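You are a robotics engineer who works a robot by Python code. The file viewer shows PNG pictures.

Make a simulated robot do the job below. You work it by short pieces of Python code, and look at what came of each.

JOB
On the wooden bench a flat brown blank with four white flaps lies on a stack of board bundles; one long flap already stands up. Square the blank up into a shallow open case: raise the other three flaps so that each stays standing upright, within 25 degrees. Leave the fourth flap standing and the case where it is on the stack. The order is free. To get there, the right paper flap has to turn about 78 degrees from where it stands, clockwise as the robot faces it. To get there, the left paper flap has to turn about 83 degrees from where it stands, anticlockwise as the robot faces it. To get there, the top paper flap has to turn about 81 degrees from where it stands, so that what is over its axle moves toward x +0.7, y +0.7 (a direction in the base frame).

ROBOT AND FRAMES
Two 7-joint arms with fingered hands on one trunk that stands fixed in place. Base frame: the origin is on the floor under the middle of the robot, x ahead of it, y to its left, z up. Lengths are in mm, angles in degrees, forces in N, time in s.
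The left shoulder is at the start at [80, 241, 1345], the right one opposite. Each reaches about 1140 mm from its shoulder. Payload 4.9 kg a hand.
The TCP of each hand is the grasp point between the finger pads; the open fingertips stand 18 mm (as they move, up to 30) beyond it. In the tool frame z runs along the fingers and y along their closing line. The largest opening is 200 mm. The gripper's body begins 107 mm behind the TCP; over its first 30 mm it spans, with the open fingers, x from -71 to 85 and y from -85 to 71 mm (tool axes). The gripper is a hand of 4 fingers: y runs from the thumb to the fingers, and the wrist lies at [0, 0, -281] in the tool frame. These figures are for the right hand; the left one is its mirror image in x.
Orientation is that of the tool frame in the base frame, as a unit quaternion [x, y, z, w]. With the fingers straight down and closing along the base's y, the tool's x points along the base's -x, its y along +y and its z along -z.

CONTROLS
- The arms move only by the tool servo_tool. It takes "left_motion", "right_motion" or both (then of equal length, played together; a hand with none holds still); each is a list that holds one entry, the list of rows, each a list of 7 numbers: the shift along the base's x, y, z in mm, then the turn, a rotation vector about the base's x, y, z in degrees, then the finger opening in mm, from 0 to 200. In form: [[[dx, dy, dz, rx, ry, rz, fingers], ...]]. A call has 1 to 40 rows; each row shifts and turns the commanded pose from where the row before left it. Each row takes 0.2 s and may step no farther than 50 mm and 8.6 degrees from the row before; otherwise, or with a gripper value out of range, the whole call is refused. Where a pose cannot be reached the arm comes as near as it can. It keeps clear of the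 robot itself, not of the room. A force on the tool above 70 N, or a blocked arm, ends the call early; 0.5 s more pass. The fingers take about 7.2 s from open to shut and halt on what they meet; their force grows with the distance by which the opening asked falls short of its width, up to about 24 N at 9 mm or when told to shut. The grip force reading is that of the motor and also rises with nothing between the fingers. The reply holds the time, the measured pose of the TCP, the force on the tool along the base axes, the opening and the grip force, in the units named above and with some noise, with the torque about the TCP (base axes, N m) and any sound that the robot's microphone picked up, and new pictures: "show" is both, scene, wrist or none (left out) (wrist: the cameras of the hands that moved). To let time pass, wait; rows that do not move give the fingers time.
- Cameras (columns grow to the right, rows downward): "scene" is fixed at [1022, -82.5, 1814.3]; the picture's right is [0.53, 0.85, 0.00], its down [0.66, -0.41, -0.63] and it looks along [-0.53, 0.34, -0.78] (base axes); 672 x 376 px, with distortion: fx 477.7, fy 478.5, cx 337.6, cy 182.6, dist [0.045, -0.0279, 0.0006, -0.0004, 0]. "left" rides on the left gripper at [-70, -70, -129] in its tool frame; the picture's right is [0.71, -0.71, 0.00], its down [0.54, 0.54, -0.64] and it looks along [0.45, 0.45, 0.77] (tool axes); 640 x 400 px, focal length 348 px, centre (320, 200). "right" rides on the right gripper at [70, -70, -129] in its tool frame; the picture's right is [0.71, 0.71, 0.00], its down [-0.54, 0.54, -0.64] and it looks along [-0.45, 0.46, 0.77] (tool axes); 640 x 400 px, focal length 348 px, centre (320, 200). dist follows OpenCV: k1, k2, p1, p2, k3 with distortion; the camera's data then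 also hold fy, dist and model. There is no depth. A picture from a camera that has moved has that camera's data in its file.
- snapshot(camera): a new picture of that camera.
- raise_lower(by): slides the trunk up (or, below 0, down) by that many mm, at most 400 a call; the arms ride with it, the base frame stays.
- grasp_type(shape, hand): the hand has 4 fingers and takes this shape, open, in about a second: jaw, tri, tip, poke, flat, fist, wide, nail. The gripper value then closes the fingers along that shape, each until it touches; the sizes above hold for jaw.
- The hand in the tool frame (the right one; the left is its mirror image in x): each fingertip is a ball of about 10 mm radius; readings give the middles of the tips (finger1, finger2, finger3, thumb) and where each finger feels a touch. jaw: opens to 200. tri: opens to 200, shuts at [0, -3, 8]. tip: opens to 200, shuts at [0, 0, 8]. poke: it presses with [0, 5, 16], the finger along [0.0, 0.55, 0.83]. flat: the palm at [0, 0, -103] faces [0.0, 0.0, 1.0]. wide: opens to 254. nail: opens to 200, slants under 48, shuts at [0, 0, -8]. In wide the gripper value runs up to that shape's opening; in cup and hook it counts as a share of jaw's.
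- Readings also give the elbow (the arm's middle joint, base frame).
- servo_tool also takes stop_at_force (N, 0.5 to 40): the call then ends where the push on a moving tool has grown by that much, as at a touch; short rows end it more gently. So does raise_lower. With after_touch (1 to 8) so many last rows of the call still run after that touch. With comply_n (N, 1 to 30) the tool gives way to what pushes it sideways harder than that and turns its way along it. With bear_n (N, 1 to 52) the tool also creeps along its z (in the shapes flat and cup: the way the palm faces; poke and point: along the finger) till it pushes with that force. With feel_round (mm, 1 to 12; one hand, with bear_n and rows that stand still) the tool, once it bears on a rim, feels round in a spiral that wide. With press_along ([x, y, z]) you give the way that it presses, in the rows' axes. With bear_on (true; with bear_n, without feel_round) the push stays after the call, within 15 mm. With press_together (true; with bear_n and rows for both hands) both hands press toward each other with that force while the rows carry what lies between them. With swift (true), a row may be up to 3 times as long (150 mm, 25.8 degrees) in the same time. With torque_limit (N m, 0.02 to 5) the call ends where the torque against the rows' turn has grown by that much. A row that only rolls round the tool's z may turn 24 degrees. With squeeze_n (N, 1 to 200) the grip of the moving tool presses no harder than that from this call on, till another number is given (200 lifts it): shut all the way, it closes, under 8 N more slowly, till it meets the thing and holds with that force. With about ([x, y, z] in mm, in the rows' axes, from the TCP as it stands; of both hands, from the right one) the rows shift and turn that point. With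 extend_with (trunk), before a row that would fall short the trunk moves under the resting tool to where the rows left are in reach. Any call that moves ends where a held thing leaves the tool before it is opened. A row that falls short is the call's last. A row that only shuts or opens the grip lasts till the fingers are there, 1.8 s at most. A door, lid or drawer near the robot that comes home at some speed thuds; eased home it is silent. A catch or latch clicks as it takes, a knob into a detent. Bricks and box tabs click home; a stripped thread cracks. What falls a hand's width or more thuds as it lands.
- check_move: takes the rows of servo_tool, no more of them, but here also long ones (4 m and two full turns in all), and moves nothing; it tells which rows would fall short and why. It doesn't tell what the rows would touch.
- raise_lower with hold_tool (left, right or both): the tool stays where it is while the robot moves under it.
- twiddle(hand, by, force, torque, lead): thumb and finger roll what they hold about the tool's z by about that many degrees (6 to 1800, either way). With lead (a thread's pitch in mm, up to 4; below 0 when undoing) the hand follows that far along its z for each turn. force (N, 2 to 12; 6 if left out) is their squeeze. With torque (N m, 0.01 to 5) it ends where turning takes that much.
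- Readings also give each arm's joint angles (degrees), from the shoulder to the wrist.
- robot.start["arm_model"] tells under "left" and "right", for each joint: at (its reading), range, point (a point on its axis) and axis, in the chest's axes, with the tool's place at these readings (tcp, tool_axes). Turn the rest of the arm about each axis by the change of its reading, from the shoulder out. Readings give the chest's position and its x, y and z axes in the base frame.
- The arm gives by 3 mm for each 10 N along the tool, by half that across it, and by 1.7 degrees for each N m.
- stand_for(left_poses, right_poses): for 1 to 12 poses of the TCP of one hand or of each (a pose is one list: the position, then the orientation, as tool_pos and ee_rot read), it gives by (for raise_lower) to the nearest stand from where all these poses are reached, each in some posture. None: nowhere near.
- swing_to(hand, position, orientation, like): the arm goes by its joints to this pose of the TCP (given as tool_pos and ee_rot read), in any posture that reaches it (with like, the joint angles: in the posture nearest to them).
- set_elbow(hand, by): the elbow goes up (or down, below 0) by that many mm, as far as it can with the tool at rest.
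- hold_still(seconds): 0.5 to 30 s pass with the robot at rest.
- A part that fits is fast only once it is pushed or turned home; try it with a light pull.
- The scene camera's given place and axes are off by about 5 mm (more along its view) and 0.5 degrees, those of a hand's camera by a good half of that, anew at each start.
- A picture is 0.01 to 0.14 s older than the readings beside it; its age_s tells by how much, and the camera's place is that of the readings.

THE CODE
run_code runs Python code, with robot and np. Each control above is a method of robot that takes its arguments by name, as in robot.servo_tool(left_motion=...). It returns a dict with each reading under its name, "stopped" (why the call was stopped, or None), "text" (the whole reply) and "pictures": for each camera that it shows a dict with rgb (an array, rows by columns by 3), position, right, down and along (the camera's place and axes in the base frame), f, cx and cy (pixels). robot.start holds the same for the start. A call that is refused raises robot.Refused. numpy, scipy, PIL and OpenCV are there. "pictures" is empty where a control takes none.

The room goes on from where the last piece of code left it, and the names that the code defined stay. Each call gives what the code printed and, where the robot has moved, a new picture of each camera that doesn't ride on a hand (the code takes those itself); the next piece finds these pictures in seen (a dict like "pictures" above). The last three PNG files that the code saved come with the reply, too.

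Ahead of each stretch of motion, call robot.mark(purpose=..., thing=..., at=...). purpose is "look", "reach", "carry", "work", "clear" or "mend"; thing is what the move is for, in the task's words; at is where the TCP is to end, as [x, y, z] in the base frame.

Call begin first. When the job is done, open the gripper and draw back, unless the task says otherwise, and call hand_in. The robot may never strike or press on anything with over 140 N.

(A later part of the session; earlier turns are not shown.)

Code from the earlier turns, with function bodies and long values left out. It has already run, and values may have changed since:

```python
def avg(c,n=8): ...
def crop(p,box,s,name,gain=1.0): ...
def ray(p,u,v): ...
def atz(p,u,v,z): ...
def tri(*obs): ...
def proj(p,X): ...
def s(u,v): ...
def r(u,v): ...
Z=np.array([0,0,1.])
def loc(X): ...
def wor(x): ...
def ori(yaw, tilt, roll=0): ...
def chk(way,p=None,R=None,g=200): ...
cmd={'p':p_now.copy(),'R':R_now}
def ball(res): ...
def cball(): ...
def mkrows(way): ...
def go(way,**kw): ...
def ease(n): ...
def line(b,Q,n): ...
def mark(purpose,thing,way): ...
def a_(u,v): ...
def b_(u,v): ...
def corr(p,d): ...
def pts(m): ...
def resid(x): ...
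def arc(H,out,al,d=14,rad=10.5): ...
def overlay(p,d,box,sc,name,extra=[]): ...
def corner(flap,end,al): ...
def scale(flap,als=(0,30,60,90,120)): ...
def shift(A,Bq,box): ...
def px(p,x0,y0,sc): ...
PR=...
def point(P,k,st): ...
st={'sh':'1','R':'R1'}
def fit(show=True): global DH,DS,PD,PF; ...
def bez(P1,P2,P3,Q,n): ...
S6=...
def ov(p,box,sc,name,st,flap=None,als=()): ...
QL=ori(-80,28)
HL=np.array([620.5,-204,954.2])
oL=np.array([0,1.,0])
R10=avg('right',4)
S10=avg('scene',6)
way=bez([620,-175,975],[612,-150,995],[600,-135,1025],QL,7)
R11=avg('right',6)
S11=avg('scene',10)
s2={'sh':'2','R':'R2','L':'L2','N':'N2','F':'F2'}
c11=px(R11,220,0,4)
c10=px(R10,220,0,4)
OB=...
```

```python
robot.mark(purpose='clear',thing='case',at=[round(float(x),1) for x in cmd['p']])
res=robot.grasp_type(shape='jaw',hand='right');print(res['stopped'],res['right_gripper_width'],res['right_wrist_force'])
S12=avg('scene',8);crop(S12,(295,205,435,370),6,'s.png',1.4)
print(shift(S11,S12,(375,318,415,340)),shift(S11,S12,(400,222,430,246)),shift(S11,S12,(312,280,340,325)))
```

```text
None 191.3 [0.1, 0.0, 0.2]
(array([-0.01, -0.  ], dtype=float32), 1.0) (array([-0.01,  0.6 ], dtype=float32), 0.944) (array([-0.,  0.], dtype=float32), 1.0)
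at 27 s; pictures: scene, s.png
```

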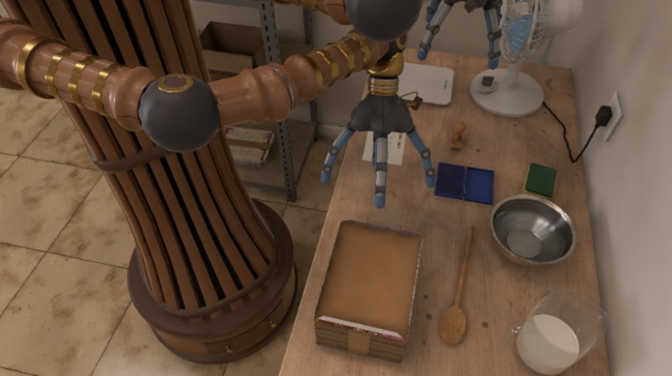

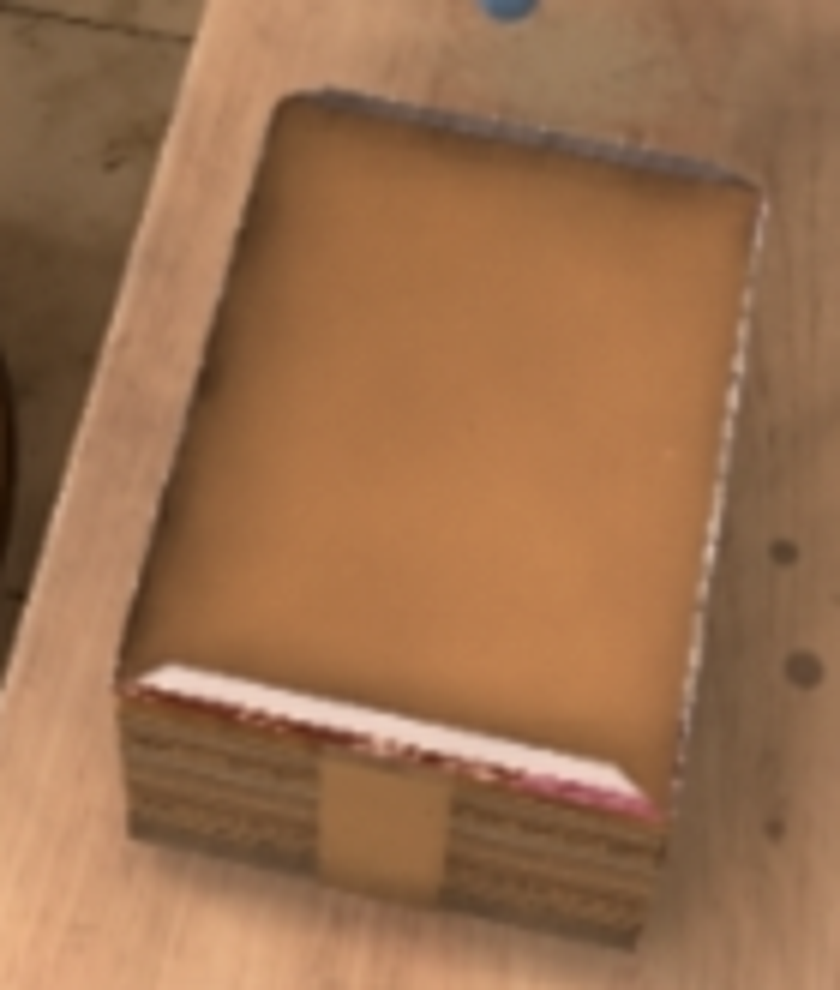

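```python
print(shift(S11,S12,(335,213,432,248)))
d=np.abs(S11['rgb'].astype(float)-S12['rgb']).mean(2)
print(d[215:245,338:428].max(),d[215:245,338:428].mean(),d[310:345,315:410].max(),d[310:345,315:410].mean())
for x in (360,390,408): print(S11['rgb'][219:238,x,0],S12['rgb'][219:238,x,0],sep='\n')
```

```text
(array([-0.06,  0.11], dtype=float32), 0.979)
6.333333333333333 1.3944444444444444 1.3333333333333333 0.3009523809523809
[126 126 119  85  76  75  77  83  87  90  94  99 101 103 105 107 111 112
 114]
[123 122 116  85  76  74  76  82  87  90  94  98 102 104 105 107 111 112
 114]
[105 105 106 105 104 102  98 101  94  81  78  75  83  91  96 100 104 107
 111]
[107 108 108 108 106 104 101 103  95  81  77  73  78  86  91  94  99 103
 106]
[102  99  98  98  98  98  99  98  97  97  95  92  78  74  75  75  79  86
  91]
[105 102 101 102 102 103 104 103 102 103 101  95  78  73  74  73  76  83
  87]
at 27 s; pictures: none, as the robot has not moved
```

Request:
hand_in()

```text
Handed in.
```

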